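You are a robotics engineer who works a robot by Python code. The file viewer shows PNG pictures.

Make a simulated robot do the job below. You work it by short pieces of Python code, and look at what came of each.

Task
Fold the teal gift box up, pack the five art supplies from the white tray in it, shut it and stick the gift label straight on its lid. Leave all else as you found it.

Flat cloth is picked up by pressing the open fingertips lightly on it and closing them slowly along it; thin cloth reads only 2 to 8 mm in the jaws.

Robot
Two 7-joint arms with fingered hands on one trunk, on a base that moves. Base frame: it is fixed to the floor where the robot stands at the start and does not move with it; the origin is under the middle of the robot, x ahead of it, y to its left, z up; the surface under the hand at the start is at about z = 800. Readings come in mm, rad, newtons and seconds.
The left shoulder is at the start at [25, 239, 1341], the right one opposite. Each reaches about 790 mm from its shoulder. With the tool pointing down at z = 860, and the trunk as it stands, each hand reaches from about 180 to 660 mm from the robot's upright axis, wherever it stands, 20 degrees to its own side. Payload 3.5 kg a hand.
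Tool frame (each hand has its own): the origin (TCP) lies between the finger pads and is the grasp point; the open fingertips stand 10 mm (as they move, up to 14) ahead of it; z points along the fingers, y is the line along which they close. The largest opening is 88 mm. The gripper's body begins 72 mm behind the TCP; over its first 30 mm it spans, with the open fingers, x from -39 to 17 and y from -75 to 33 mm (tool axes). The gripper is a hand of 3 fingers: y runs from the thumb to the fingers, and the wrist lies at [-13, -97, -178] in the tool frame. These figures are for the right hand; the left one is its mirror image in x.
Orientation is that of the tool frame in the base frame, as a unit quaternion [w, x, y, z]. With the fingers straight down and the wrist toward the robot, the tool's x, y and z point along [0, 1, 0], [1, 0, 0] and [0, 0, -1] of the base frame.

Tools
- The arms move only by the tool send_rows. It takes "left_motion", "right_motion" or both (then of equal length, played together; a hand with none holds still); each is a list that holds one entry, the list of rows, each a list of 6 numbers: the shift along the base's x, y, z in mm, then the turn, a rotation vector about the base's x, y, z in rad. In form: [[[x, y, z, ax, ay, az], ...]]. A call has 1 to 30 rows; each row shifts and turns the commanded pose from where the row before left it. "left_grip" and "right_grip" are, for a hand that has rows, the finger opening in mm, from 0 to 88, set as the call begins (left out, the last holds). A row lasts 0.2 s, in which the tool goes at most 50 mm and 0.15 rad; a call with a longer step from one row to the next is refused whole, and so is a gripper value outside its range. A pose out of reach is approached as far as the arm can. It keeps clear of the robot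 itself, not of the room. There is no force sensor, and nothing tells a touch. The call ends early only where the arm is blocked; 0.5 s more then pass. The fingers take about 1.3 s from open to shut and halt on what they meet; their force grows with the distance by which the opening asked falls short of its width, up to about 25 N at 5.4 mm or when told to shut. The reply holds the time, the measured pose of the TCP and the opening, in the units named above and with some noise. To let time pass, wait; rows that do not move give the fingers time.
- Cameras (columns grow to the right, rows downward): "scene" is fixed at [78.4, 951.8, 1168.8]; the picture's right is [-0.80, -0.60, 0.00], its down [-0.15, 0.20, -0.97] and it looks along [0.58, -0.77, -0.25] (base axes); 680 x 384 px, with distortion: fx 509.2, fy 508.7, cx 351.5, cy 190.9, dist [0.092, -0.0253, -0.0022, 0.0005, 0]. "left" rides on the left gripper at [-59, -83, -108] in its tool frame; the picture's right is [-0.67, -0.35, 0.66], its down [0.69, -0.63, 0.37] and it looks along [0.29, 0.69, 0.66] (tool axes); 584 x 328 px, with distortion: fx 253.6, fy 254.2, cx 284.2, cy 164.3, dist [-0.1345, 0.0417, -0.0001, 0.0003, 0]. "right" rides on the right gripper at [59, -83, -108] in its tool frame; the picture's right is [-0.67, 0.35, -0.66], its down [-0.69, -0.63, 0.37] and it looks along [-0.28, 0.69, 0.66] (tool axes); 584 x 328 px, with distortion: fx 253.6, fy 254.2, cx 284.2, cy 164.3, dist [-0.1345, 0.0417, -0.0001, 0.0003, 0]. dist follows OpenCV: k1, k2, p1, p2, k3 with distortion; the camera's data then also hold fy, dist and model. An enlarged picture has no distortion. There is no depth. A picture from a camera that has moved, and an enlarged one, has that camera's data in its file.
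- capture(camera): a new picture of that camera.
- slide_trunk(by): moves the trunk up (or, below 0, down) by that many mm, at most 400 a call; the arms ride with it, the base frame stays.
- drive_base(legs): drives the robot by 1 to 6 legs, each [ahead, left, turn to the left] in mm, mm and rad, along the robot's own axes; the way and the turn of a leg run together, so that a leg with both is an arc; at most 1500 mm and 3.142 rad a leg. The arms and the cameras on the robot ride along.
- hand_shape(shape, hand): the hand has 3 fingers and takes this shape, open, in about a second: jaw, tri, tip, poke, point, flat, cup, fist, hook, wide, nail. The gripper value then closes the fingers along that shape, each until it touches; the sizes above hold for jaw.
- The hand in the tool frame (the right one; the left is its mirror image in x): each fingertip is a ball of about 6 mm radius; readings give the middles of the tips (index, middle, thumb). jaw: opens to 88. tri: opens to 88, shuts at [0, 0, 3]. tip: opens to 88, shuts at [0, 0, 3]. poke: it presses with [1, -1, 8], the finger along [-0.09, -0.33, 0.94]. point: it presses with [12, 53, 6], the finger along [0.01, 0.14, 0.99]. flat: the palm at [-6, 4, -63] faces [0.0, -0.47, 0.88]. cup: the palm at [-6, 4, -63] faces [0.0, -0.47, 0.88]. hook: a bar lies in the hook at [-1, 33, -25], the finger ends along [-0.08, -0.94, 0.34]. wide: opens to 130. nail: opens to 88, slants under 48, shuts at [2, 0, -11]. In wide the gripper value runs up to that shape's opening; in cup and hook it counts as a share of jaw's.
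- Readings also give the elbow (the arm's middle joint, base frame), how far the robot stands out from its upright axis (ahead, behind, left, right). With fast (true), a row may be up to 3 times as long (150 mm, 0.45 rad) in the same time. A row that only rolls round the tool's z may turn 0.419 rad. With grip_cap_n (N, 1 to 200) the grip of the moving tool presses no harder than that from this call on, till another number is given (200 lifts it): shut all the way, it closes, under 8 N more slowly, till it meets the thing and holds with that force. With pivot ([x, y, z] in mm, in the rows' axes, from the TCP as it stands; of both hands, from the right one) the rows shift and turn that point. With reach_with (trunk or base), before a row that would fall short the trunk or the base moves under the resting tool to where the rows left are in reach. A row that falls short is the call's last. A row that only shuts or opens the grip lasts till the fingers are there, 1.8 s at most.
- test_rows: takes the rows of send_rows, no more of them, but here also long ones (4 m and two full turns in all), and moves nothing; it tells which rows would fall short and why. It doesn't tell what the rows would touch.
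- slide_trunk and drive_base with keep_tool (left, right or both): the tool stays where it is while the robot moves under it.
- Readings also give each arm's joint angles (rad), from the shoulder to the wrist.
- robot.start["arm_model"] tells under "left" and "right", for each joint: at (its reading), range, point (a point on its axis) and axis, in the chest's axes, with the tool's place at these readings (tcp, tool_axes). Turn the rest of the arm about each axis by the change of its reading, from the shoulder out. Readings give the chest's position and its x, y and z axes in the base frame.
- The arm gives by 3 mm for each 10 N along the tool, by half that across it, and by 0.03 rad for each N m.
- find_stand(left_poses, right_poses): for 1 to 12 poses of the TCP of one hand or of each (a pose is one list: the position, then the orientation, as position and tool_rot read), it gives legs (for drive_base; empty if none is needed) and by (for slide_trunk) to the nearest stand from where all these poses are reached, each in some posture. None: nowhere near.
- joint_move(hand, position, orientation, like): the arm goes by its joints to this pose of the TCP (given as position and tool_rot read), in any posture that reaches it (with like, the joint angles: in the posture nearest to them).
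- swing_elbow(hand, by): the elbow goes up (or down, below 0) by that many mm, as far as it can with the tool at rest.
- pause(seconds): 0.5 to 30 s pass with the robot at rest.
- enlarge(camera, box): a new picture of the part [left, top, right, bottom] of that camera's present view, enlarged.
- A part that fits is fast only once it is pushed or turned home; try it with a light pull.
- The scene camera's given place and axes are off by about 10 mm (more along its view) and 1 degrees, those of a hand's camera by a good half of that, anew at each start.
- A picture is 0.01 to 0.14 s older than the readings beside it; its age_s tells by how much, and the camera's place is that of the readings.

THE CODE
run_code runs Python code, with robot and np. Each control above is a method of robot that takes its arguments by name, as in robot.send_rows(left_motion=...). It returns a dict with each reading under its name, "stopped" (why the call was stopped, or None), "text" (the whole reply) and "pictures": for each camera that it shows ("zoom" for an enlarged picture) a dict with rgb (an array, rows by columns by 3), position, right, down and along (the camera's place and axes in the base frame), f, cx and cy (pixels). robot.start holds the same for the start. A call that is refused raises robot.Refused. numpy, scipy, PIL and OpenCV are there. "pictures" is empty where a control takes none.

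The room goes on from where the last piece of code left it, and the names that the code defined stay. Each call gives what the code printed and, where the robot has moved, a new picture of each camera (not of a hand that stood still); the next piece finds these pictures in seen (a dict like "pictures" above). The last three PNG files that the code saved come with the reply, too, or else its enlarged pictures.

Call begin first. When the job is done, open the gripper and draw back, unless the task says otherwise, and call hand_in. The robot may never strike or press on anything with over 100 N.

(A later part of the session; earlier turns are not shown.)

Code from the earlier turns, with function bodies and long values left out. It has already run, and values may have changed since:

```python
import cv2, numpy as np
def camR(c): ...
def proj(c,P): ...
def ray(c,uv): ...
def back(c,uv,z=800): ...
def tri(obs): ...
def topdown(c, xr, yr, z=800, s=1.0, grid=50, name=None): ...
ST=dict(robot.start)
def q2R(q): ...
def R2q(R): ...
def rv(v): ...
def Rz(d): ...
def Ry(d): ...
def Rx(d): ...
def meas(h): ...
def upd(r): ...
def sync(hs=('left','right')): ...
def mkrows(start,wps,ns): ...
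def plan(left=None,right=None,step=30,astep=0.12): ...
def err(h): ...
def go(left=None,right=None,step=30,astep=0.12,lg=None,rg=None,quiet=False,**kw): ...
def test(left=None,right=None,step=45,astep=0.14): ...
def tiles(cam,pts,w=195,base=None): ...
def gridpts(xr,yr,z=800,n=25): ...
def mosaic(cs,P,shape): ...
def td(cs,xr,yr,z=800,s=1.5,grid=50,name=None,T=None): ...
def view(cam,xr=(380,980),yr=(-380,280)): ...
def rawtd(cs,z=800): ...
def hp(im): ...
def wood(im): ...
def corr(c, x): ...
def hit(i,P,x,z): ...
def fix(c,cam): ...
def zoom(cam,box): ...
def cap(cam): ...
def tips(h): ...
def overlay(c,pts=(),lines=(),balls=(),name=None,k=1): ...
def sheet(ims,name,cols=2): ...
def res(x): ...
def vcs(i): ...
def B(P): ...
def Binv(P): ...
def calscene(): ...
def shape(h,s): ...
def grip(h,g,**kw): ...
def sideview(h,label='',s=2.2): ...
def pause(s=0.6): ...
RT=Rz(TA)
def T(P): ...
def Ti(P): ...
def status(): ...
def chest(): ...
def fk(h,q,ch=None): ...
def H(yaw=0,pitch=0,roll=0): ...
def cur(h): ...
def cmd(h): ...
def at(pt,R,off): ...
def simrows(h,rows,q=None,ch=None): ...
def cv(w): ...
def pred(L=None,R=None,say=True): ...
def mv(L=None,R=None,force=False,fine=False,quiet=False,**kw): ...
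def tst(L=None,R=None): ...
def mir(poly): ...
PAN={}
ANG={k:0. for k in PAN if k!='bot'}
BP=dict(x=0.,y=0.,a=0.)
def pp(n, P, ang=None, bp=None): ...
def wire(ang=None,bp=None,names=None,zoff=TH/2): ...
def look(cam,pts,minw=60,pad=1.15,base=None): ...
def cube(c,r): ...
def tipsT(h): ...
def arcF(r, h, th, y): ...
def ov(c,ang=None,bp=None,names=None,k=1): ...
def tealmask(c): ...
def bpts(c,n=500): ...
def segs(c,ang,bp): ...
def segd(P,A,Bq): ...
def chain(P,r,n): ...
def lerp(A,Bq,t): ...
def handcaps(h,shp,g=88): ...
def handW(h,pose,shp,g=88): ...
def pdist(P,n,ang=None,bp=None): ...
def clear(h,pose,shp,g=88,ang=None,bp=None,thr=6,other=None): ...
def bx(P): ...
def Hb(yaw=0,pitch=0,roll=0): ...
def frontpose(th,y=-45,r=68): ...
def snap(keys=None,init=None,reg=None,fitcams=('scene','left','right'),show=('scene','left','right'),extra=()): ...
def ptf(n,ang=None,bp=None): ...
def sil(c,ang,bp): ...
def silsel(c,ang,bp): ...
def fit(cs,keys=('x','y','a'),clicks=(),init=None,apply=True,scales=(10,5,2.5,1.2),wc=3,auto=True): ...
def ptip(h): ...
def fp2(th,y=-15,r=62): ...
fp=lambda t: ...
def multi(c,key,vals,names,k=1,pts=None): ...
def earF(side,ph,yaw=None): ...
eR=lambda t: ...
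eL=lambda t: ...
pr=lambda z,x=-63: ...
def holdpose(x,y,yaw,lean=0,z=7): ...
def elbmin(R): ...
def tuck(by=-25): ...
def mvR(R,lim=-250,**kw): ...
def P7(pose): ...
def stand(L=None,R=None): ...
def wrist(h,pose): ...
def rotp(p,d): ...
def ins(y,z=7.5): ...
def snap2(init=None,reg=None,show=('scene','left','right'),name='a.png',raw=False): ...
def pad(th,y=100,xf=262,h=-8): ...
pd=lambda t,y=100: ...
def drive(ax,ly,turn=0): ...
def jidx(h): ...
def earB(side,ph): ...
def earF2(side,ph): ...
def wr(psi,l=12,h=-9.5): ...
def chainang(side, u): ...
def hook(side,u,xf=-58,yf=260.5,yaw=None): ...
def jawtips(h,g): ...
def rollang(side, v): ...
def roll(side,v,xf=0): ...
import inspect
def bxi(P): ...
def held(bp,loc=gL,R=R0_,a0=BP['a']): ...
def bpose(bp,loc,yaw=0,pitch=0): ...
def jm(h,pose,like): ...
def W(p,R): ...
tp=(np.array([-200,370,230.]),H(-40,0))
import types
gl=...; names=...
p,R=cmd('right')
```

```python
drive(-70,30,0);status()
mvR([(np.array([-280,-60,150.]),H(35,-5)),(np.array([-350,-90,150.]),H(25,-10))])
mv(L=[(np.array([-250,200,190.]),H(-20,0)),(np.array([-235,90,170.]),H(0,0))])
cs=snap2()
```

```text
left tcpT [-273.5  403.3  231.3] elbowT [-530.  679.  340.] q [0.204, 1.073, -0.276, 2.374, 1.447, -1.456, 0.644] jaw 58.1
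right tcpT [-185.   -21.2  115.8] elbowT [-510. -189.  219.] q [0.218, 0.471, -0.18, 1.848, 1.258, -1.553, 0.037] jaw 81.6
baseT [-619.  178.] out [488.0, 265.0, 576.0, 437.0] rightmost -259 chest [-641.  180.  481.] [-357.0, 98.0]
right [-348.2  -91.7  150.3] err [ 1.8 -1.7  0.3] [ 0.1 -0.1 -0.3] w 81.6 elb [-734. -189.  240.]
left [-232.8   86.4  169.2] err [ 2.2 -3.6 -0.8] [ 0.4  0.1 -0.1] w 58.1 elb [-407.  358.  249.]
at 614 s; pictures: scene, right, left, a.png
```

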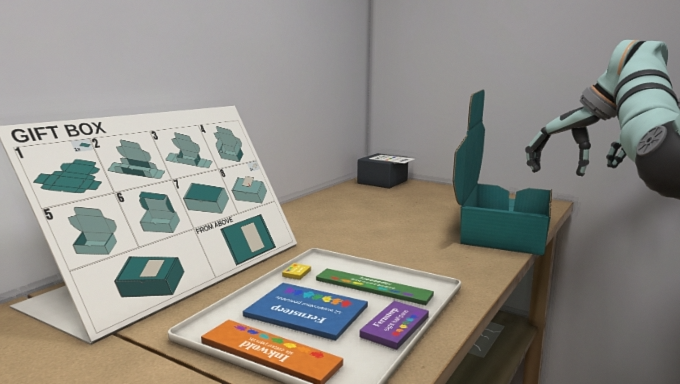

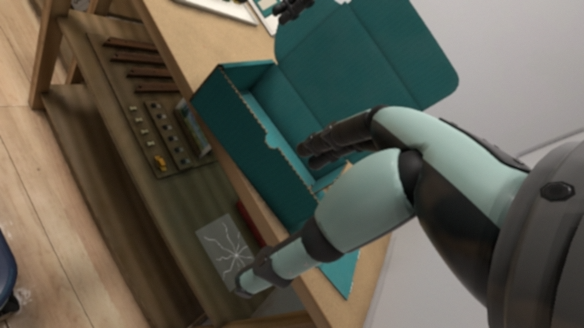

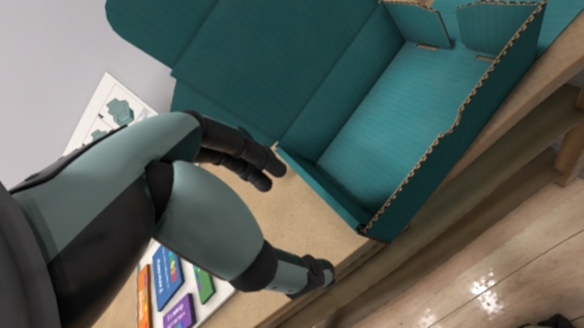

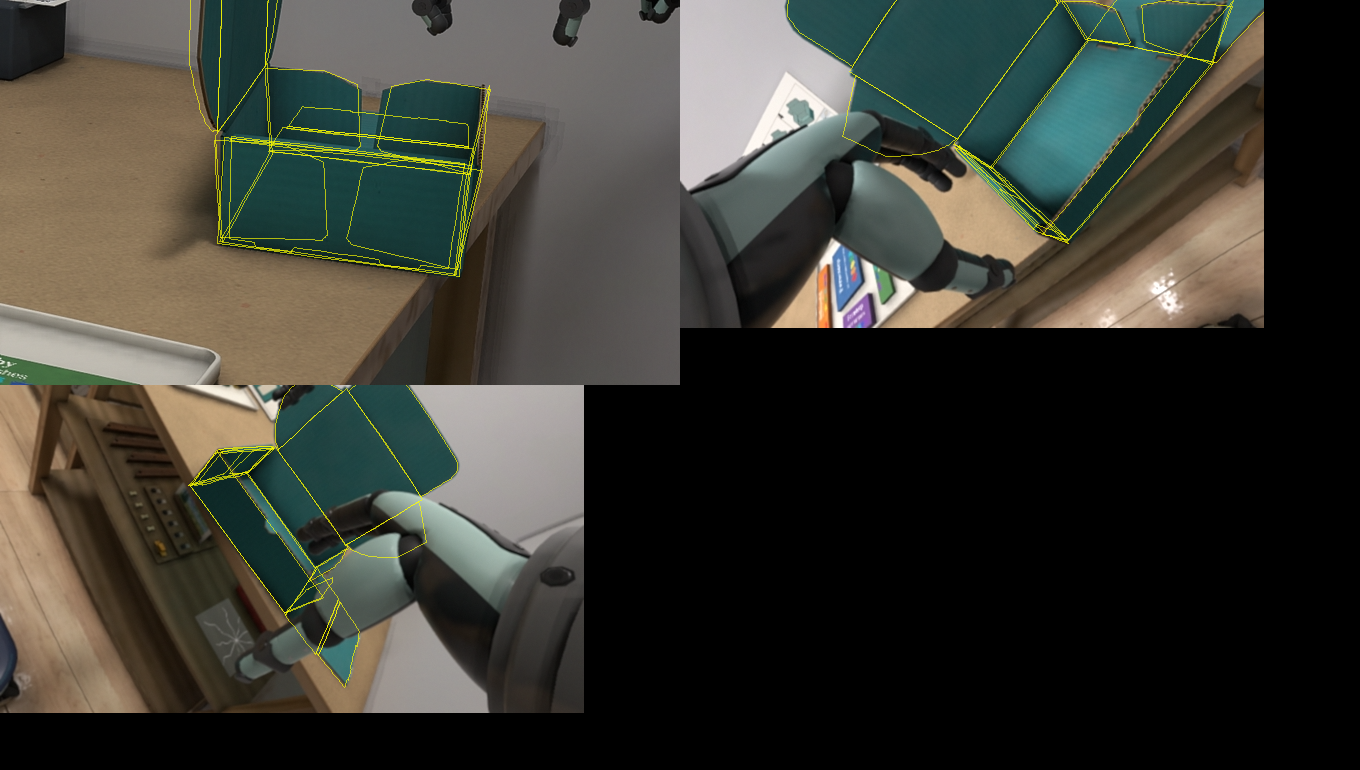

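```python
b0=np.array([BP['x'],BP['y'],BP['a']]);b1=np.array([-105,110,-75.])
loc=[-81,35,38]
Wp=[bpose(b0,[-81,35,110]),bpose(b0,loc)]+[bpose(b0*(1-t)+b1*t,loc) for t in np.linspace(0.1,1,10)]
pred(L=Wp[:2]);pred(L=Wp)
print(clear('left',Wp[1],'jaw',40))
sv=dict(BP);sa=dict(ANG)
BP.update(x=b1[0],y=b1[1],a=b1[2]);ANG.update(F=88,B=88)
oth=handW('left',Wp[-1],'jaw',3)
print('R now',clear('right',cmd('right'),'jaw',88,other=oth))
Wr=[]
for u in (0,20,45,70,90,110,130):
    q_=hook('R',u,xf=-10);Wr.append(q_);print('hook',u,q_[0].round(),clear('right',q_,'nail',45,{**ANG,**chainang('R',u)},other=oth));pred(R=Wr)
for v in (30,50,70,90,110,135,160,180):
    q_,g=roll('R',v);Wr.append(q_);print('roll',v,q_[0].round(),round(g),clear('right',q_,'jaw',g,{**ANG,**rollang('R',v)},other=oth));pred(R=Wr)
BP.update(sv);ANG.update(sa)
```

```text
pred left elbow end [-409.  257.  299.] min y 257.0 min z 256.0 q [ 0.9  -0.35 -1.21  0.77  0.51 -1.59  2.07] short 0.0 
pred left elbow end [-320.  431.  345.] min y 257.0 min z 256.0 q [ 1.07  0.31 -1.35  0.77  2.09 -0.78 -0.8 ] short 0.0 

R now 
hook 0 [-329.   60.   -4.] thumb-IR:1
pred right elbow end [-750.  -30.  218.] min y -161.0 min z 218.0 q [-0.59 -0.06 -0.3   1.87  0.47 -0.32 -0.53] short 0.0 
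hook 20 [-316.   64.   63.] thumb-IR:1
pred right elbow end [-752.   13.  228.] min y -161.0 min z 218.0 q [-0.63 -0.2  -0.28  2.12  0.43 -0.65 -0.45] short 0.0 
hook 45 [-270.   76.  118.] thumb-IR:0
pred right elbow end [-700.   49.  219.] min y -161.0 min z 218.0 q [-0.48 -0.35 -0.25  2.21  0.33 -0.99 -0.28] short 0.0 
hook 70 [-215.   91.  141.] thumb-IR:0
pred right elbow end [-630.   54.  205.] min y -161.0 min z 205.0 q [-0.2  -0.39 -0.19  2.12  0.25 -1.21 -0.07] short 0.0 
hook 90 [-167.  103.  139.] thumb-IR:0
pred right elbow end [-569.   54.  205.] min y -161.0 min z 204.0 q [ 0.04 -0.4  -0.1   1.95  0.21 -1.32  0.05] short 0.0 
hook 110 [-147.  109.  126.] thumb-IR:-0
pred right elbow end [-541.   54.  210.] min y -161.0 min z 204.0 q [ 0.15 -0.4  -0.04  1.82  0.19 -1.36  0.1 ] short 0.0 
hook 130 [-133.  113.  106.] thumb-IR:-0
pred right elbow end [-519.   54.  215.] min y -161.0 min z 204.0 q [ 0.25 -0.4   0.02  1.69  0.17 -1.38  0.13] short 0.0 
roll 30 [-309.   58.  113.] 80 index-IR:-0 middle-IR:-0
pred right elbow end [-748.   49.  240.] min y -161.0 min z 204.0 q [-0.67 -0.33 -0.24  2.27  0.55 -0.82 -0.56] short 0.0 
roll 50 [-252.   73.  114.] 80 index-IR:1 middle-IR:1
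pred right elbow end [-696.   52.  219.] min y -161.0 min z 204.0 q [-0.47 -0.37 -0.19  2.14  0.47 -0.81 -0.49] short 0.0 
roll 70 [-199.   87.   91.] 69 index-IR:0 middle-IR:0
pred right elbow end [-649.   46.  205.] min y -161.0 min z 204.0 q [-0.27 -0.37 -0.1   1.91  0.45 -0.69 -0.52] short 0.0 
roll 90 [-193.   88.   75.] 66 index-IR:-0 middle-IR:-0 thumb-SR:3 thumb-eFR:2
pred right elbow end [-634.   50.  204.] min y -161.0 min z 204.0 q [-0.22 -0.39 -0.07  1.87  0.36 -0.77 -0.42] short 0.0 
roll 110 [-192.   89.   61.] 59 index-IR:-0 middle-IR:-0 thumb-SR:1 thumb-eFR:0
pred right elbow end [-615.   52.  203.] min y -161.0 min z 203.0 q [-0.14 -0.4  -0.05  1.83  0.25 -0.94 -0.26] short 0.0 
roll 135 [-197.   87.   47.] 46 index-IR:-0 middle-IR:-0 thumb-SR:1 thumb-eFR:0 thumb-tR:2
pred right elbow end [-583.   52.  204.] min y -161.0 min z 203.0 q [-0.02 -0.4  -0.01  1.78  0.18 -1.25 -0.03] short 0.0 
roll 160 [-206.   85.   33.] 27 index-IR:-0 middle-IR:-0 thumb-SR:1 thumb-eFR:-0 thumb-tR:3
pred right elbow end [-587.   52.  203.] min y -161.0 min z 203.0 q [-0.03 -0.4  -0.01  1.76  0.18 -1.24 -0.04] short 0.0 
roll 180 [-214.   83.   29.] 9 index-IR:-0 middle-IR:-0 middle-eBR:4 thumb-SR:1 thumb-eFR:-1
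pred right elbow end [-591.   52.  203.] min y -161.0 min z 203.0 q [-0.05 -0.4  -0.01  1.77  0.18 -1.26 -0.03] short 0.0
at 614 s; pictures: none, as the robot has not moved
```

```python
b1=np.array([-105,60,-75.]);loc=[-81,50,38]
for t in np.linspace(0,1,7):
    bb=b0*(1-t)+b1*t;print(round(t,2),clear('right',cmd('right'),'jaw',88,bp={**BP,'x':bb[0],'y':bb[1],'a':bb[2]},thr=30))
mv(L=bpose(b0,[-81,50,110]),lg=44)
mv(L=bpose(b0,loc),step=15,fine=True)
cs=snap2(show=('scene','left'))
```

```text
0.0 
0.17 
0.33 
0.5 
0.67 
0.83 
1.0 
left [-214.8   19.8  109.2] err [ 1.9 -4.5 -0.8] [ 0.3  0.2 -0. ] w 43.1 elb [-375.  299.  308.]
left [-216.    25.2   39.2] err [0.7 0.8 1.2] [-0.2 -0.6 -0.5] w 43.1 elb [-368.  287.  322.]
at 620 s; pictures: scene, right, left, a.png
```

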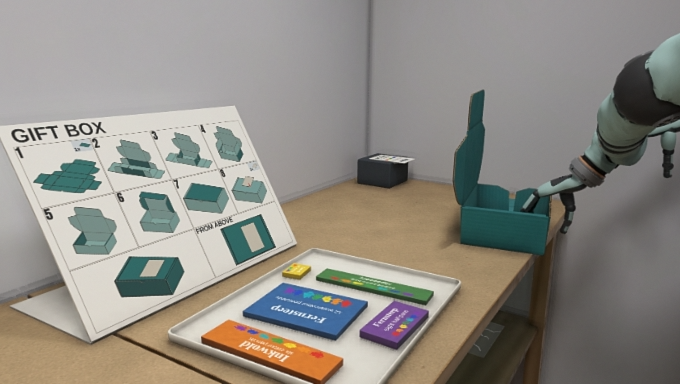

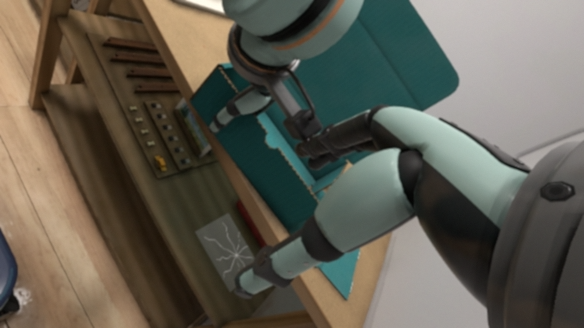

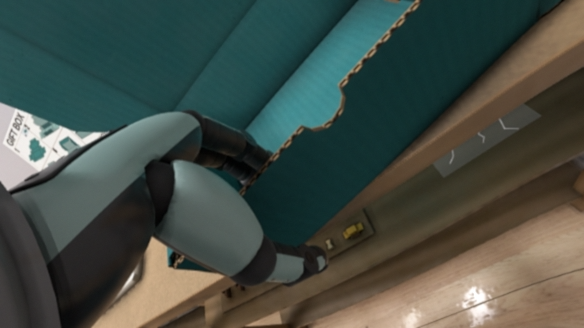

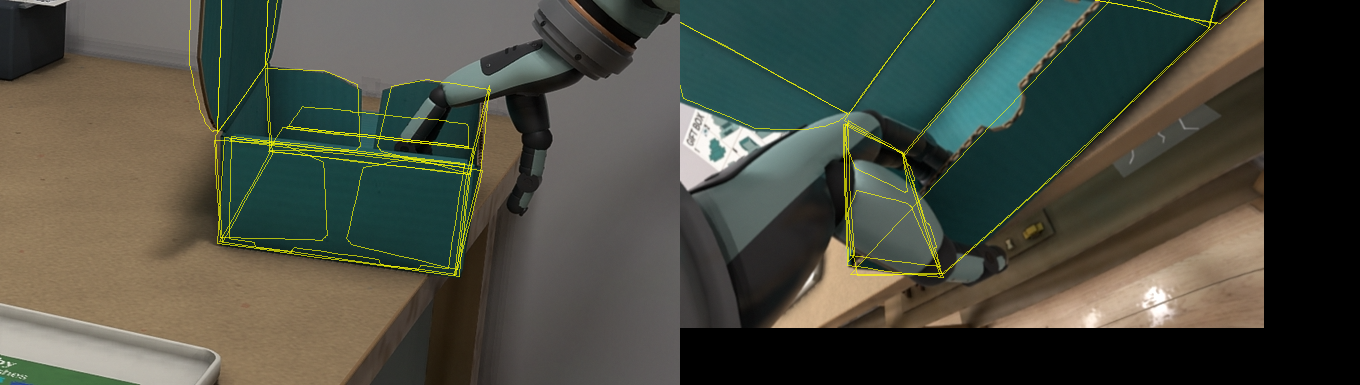

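```python
mv(L=bpose(b0,[-80,50,37]),lg=0,step=5);pause(0.6);print(ST['left_gripper_width'],err('left')[0]@RT)
def bseq(ta,tb,n,loc): return [bpose(b0*(1-t)+b1*t,loc) for t in np.linspace(ta,tb,n+1)[1:]]
mv(L=bseq(0,0.33,8,[-80,50,38]),step=12,astep=0.07)
bb=b0*0.67+b1*0.33
cs=snap2(dict(x=bb[0],y=bb[1],a=bb[2]))
```

```text
left [-216.    25.6   36.7] err [-0.3  1.1 -0.3] [-0.3 -0.6 -0.6] w 27.0 elb [-367.  289.  324.]
7.6 [-0.301  1.163 -0.5  ]
left [-180.7   85.2   38.8] err [0.4 0.4 0.8] [-0.1 -0.6 -0.2] w 0.0 elb [-318.  380.  351.]
at 623 s; pictures: scene, left, a.png
```

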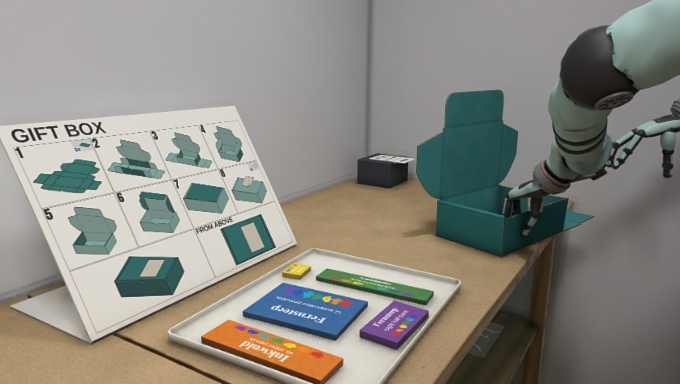

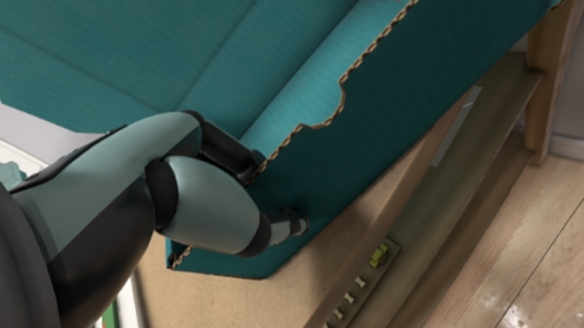

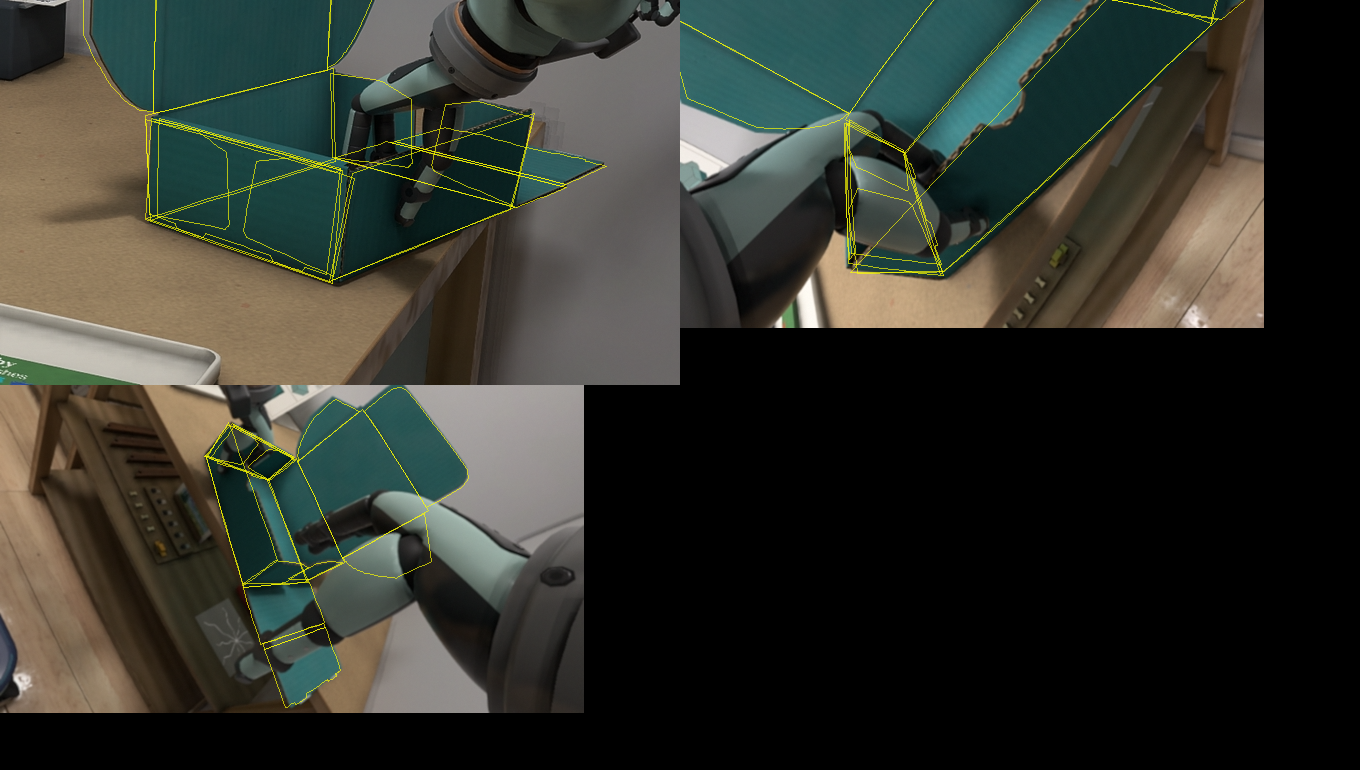

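```python
mv(L=bseq(0.33,1,14,[-80,50,38]),step=12,astep=0.08)
cs=snap2(dict(x=b1[0],y=b1[1],a=b1[2]),reg=None)
status()
```

```text
left [-77.4 150.8  38.2] err [0.1 0.6 0.2] [-0.4 -0.2 -0.2] w 0.0 elb [-310.  340.  382.]
left tcpT [-77.4 150.8  38.2] elbowT [-310.  340.  382.] q [1.368, -0.005, -2.578, 0.435, 0.314, 0.735, 1.356] jaw 0.0
right tcpT [-348.1  -92.9  150.5] elbowT [-734. -186.  239.] q [-0.51, 0.438, 0.12, 2.466, 1.108, -1.316, 0.075] jaw 87.1
baseT [-619.  178.] out [578.0, 265.0, 311.0, 430.0] rightmost -252 chest [-638.  177.  483.] [-357.0, 98.0]
at 627 s; pictures: scene, left, a.png
```

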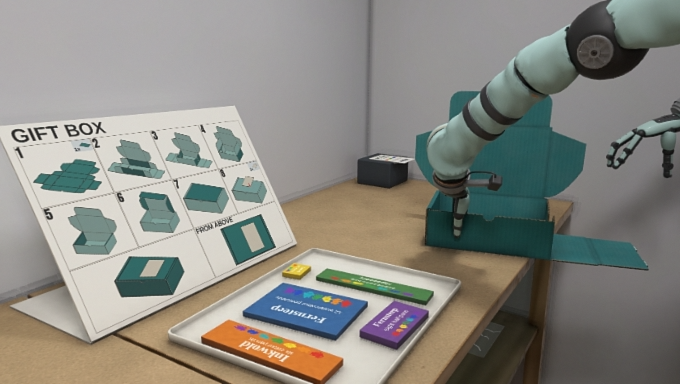

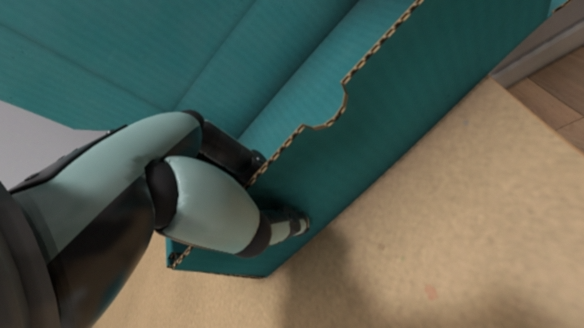

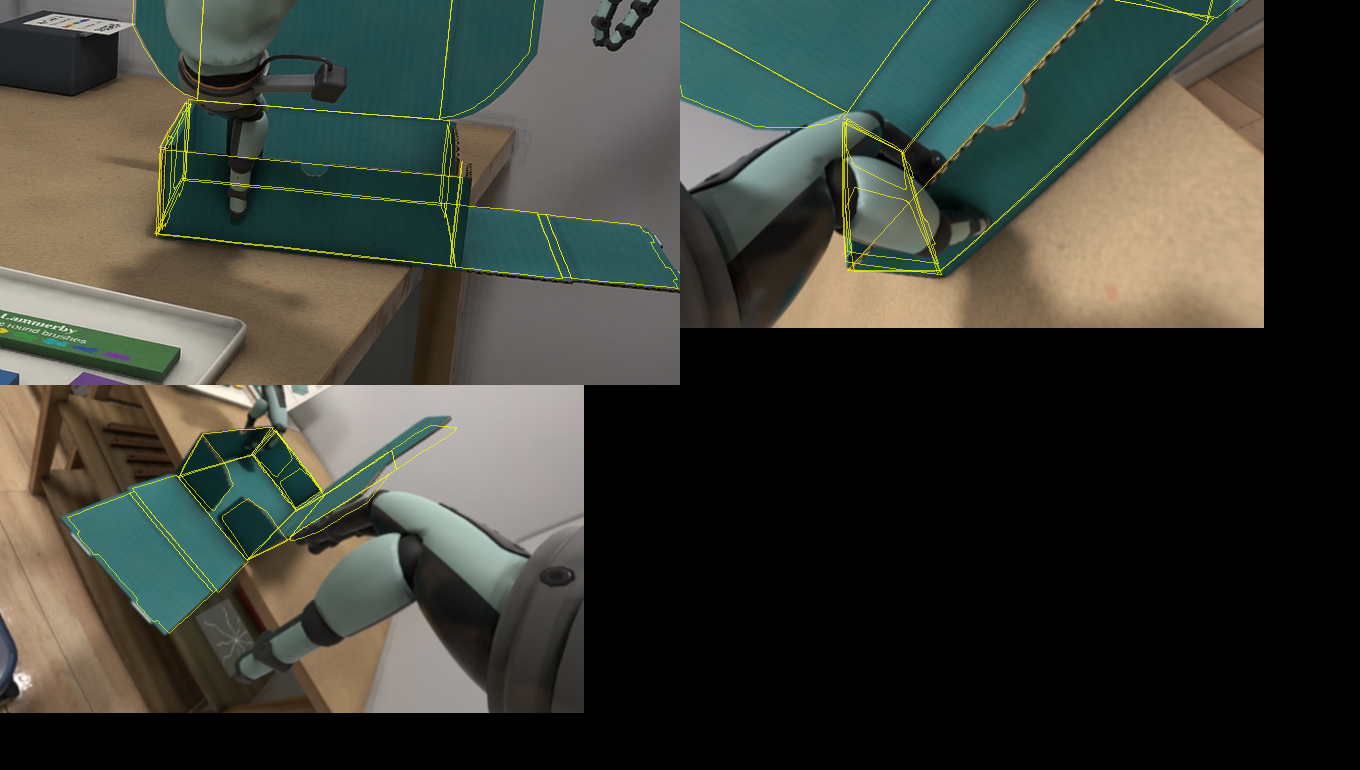

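```python
cA=look('scene',bx(cube([0,-170,30],[80,110,45])));cB=zoom('right',[50,30,350,260]);cC=look('scene',bx(cube([0,60,40],[80,60,45])))
sheet([cA,cB,ov(cA),ov(cB)],'a.png',cols=2)
print(cA['rgb'].shape,cB['rgb'].shape);print(PAN['IR'] if not isinstance(PAN['IR'],dict) else PAN['IR'])
```

```text
(385, 680, 3) (327, 584, 3)
('tR', (0, -197), (-1, 0, 0), [(-73.5, -197), (73.5, -197), (70.5, -269), (54, -269), (52, -272.5), (29, -272.5), (27, -269), (-27, -269), (-29, -272.5), (-52, -272.5), (-54, -269), (-70.5, -269)])
at 627 s; pictures: a.png
```

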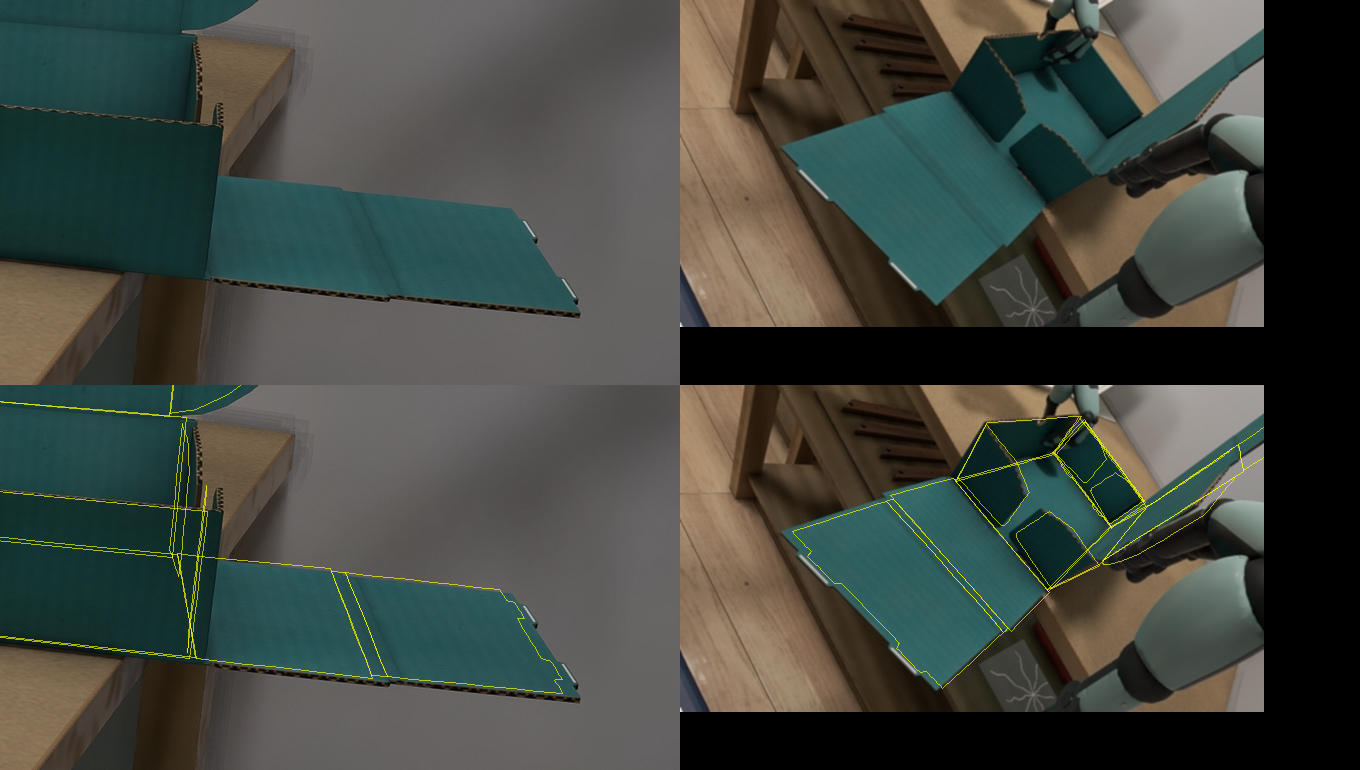

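```python
print(PAN['SR'],PAN['F'],PAN['bot'])
cl=[(cA,'IR',(-70.5,-269,1.5),(579,314)),(cA,'IR',(70.5,-269,1.5),(513,209)),(cB,'IR',(-70.5,-269,1.5),(103,147)),(cB,'IR',(70.5,-269,1.5),(256,305)),
(cA,'SR',(-76,-190.3,1.5),(389,297)),(cA,'SR',(76,-190.3,1.5),(342,187)),(cB,'SR',(-76,-190.3,1.5),(204,107)),(cB,'SR',(76,-190.3,1.5),(328,246))]
fit([],('x','y','a','SR'),None,clicks=cl) if False else fit([],('x','y','a','SR'),clicks=cl)
ANG.update(B=87,F=85)
cs=snap2()
sheet([ov(cA),ov(cB),ov(cC),ov(cs['left'])],'a.png',cols=2)
```

```text
('bot', (0, -115.3), (-1, 0, 0), [(-77.5, -115.3), (77.5, -115.3), (77.5, -190.3), (-77.5, -190.3)]) ('bot', (-76, 0), (0, 1, 0), [(-76, -112.5), (-76, 112.5), (-151, 112.5), (-151, -112.5)]) (None, None, None, [(-76, -115), (76, -115), (76, 115), (-76, 115)])
fit {'x': -110.6, 'y': 62.3, 'a': -74.7, 'SR': 0.1} median 2.13
at 627 s; pictures: a.png
```

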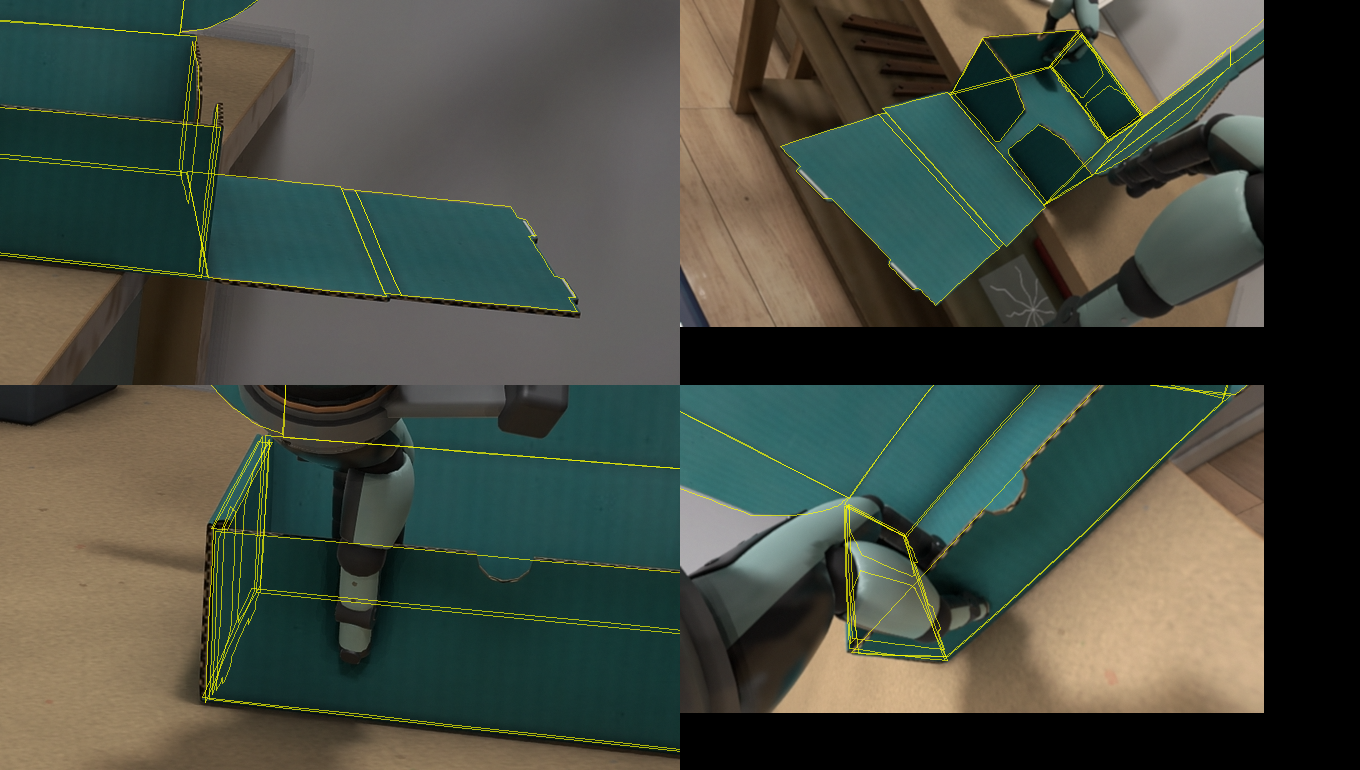

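```python
print(bxi(cmd('left')[0]),bxi(cur('left')[0]))
pL,RL=cmd('left')
mv(L=(pL+[0,0,-3],RL),step=2)
mv(L=(pL+[0,0,-3]+Rz(BP['a'])@[2,0,0],RL),step=1)
h0=hook('R',0,xf=-8);out=Rz(BP['a'])@np.array([0,-1,0.])
pre=(h0[0]+out*35+[0,0,-5],h0[1]);pre2=(h0[0]+out*40+[0,0,100],h0[1])
print(h0[0],clear('right',pre,'nail',45),'|',clear('right',(h0[0]+[0,0,-5],h0[1]),'nail',45))
tst(R=[pre2,pre,h0,hook('R',45,xf=-8),hook('R',90,xf=-8),hook('R',130,xf=-8)])
```

```text
[-76.109  55.132  38.   ] [-76.651  55.34   38.2  ]
left [-76.1 151.8  35.8] err [1.3 1.6 0.8] [-0.5 -0.2 -0.2] w 0.0 elb [-312.  336.  376.]
left [-75.2 149.5  35.1] err [1.7 1.2 0.1] [-0.5 -0.3 -0.2] w 0.0 elb [-318.  332.  372.]
[-333.434    9.476   -3.955] index-IR:4 | index-IR:4 middle-IR:5 thumb-IR:4
pred right elbow end [-521.   36.  207.] min y -151.0 min z 196.0 q [ 0.22 -0.33  0.1   1.77  0.32 -1.45  0.05] short 0.0 
every row is in reach
right fingertips at the last pose, as now bent (base frame): [[464.0, 13.0, 907.0], [472.0, 2.0, 908.0], [376.0, -26.0, 901.0]]
at 628 s; pictures: scene
```

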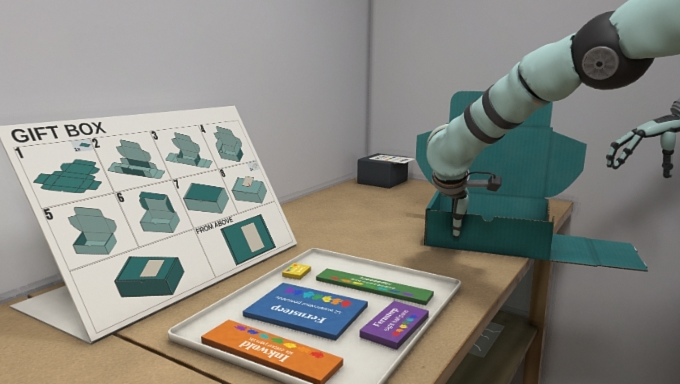

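```python
pL,RL=cmd('left')
mv(L=(pL+[0,0,-3],RL),step=1.5);pause(0.5);print(err('left')[0]@RT)
shape('right','nail')
mvR([pre2,pre],rg=45,fine=True)
cs=snap2()
```

```text
left [-76.3 149.4  36.9] err [0.6 1.1 4.9] [-0.6 -0.3 -0.2] w 0.0 elb [-323.  333.  357.]
[0.694 1.083 4.8  ]
right [-367.8    0.7   -9.4] err [-0.6  0.4 -0.4] [0.1 0.3 0.2] w 45.0 elb [-774. -108.  236.]
at 634 s; pictures: scene, right, a.png
```

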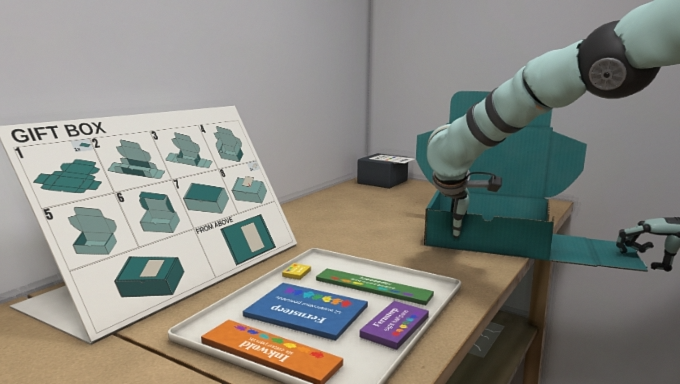

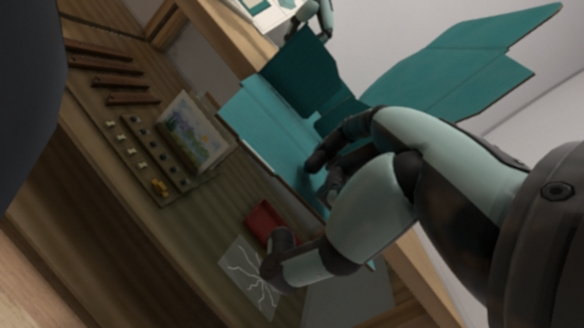

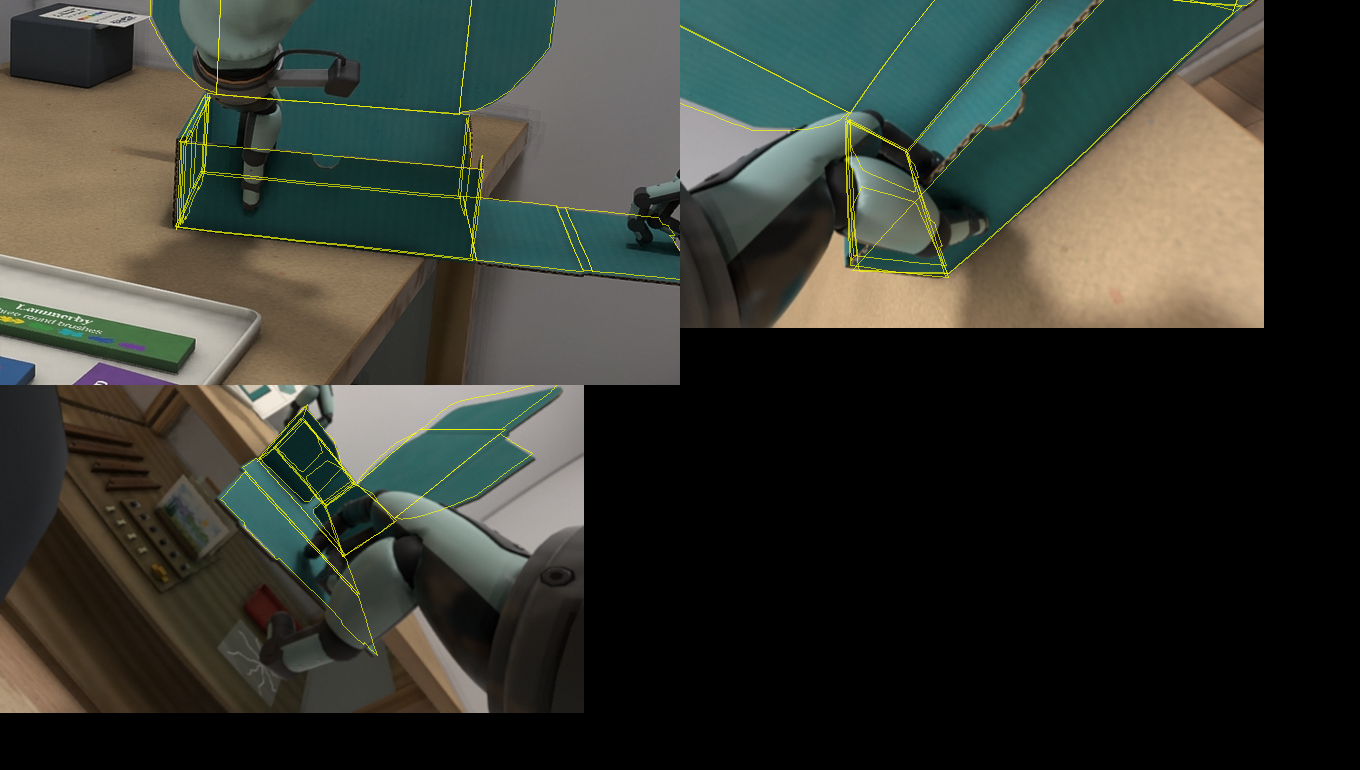

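```python
mv(R=[(h0[0]+[0,0,-5],h0[1]),h0],step=12)
mv(R=[hook('R',u,xf=-8) for u in np.arange(5,46,5)],step=16)
cs=snap2(chainang('R',45),reg=bx(cube([0,-140,60],[90,130,70])))
```

```text
right [-336.1    9.1   -3.5] err [-2.7 -0.4  0.5] [0.1 0.3 0.2] w 45.0 elb [-754.  -95.  220.]
right [-275.2   25.3  119.3] err [-0.6 -0.2  1.5] [ 0.4 -0.2  0.2] w 44.0 elb [-692. -108.  196.]
at 639 s; pictures: scene, right, a.png
```

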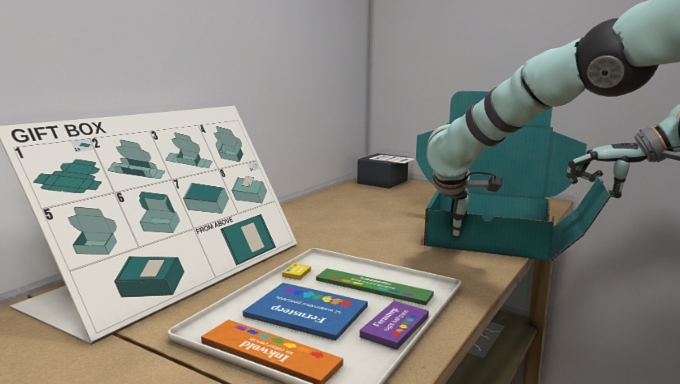

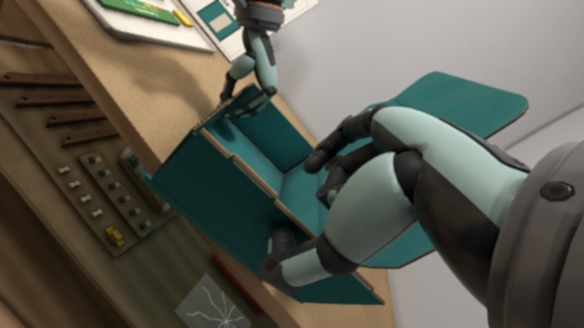

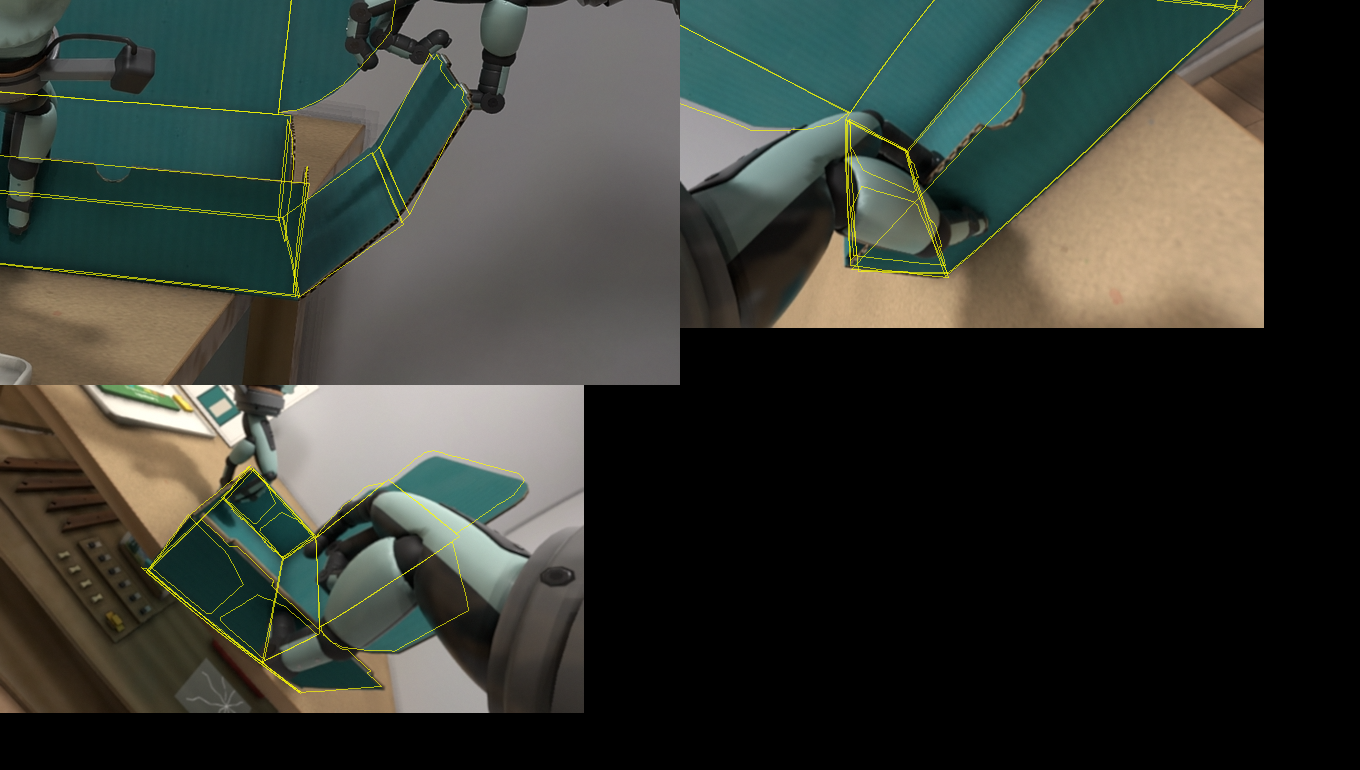

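```python
mv(R=[hook('R',u,xf=-8) for u in np.arange(50,91,5)],step=16)
cs=snap2(chainang('R',90),reg=bx(cube([0,-100,70],[90,100,80])),raw=True)
```

```text
right [-172.7   52.8  140. ] err [-1.  -0.7  0.9] [ 0.1  0.  -0. ] w 44.4 elb [-539. -114.  189.]
at 641 s; pictures: scene, right, a.png
```

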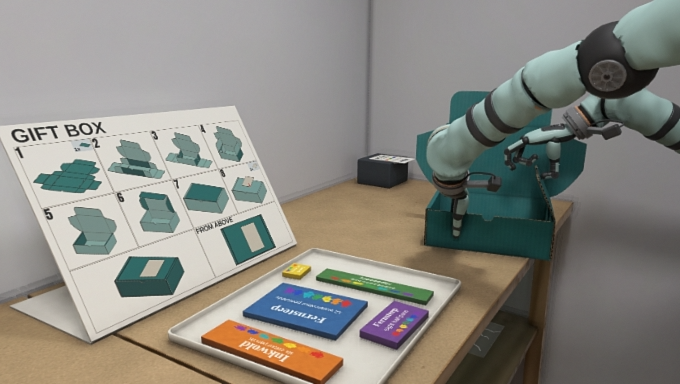

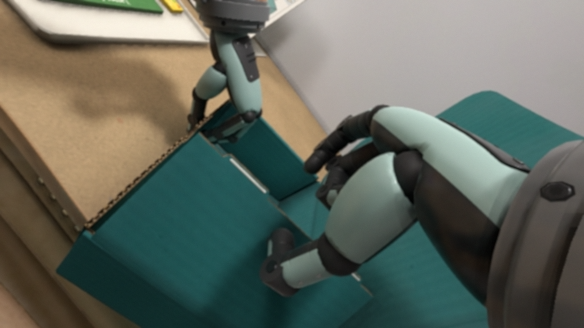

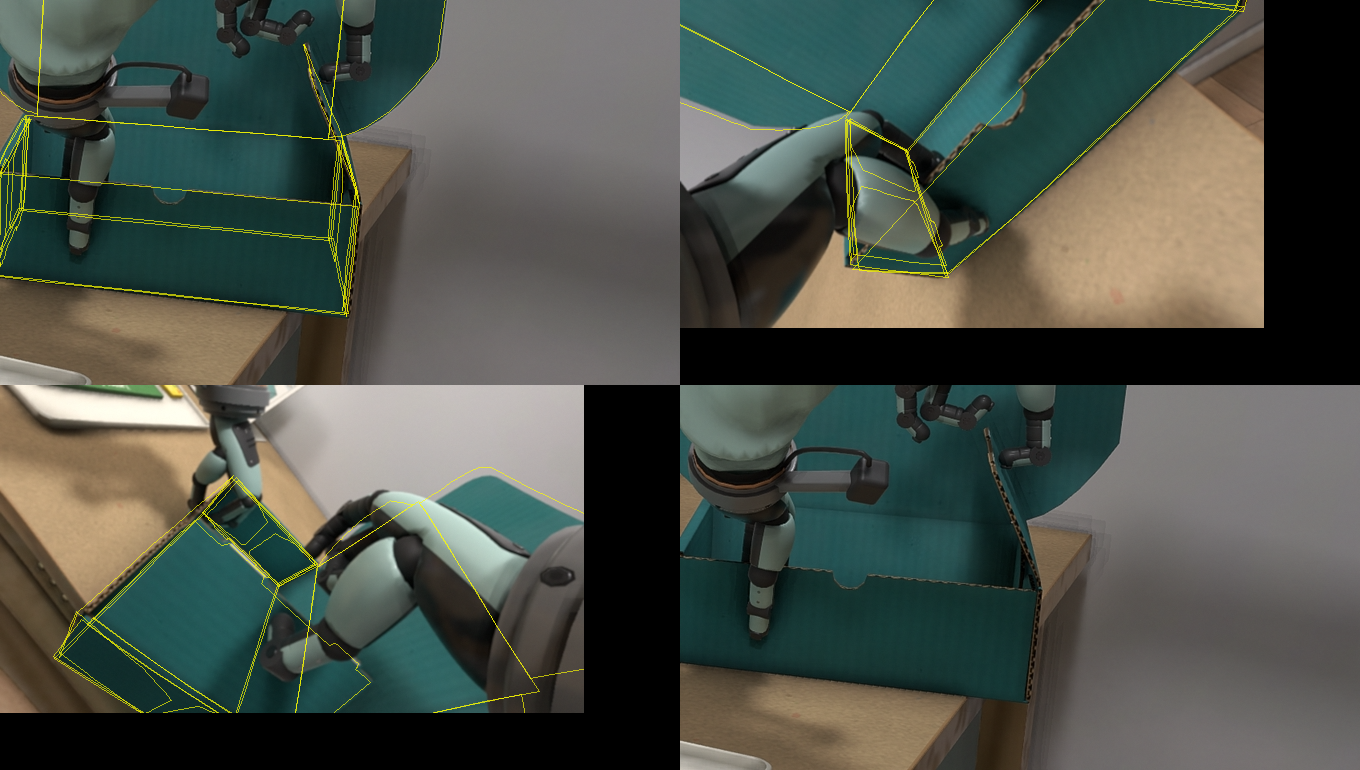

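```python
mv(R=[hook('R',u,xf=-8) for u in np.arange(95,131,5)],step=16)
c1=look('scene',bx(cube([0,-100,70],[90,100,80])));o1=ov(c1,{**ANG,**chainang('R',130)})
mv(R=[hook('R',u,xf=-8) for u in np.arange(120,54,-10)],step=20)
p,R=cmd('right')
mv(R=(p+out*18+[0,0,0],R),step=10)
c2=look('scene',bx(cube([0,-100,70],[90,100,80])));ANG.update(SR=62,tR=14,IR=14)
sheet([o1,ov(c2),ov(cap('right'))],'a.png',cols=2)
```

```text
right [-139.8   63.3  106.9] err [-1.8  0.5  1. ] [ 0.1 -0.3 -0.1] w 45.8 elb [-493. -111.  201.]
right [-244.4   33.3  134.2] err [-1.5 -0.9 -0.8] [ 0.2 -0.   0.1] w 45.0 elb [-630. -156.  197.]
right [-262.2   28.5  136.8] err [-1.9 -0.9  1.8] [ 0.2  0.1 -0.2] w 45.0 elb [-643. -165.  201.]
at 646 s; pictures: scene, right, a.png
```

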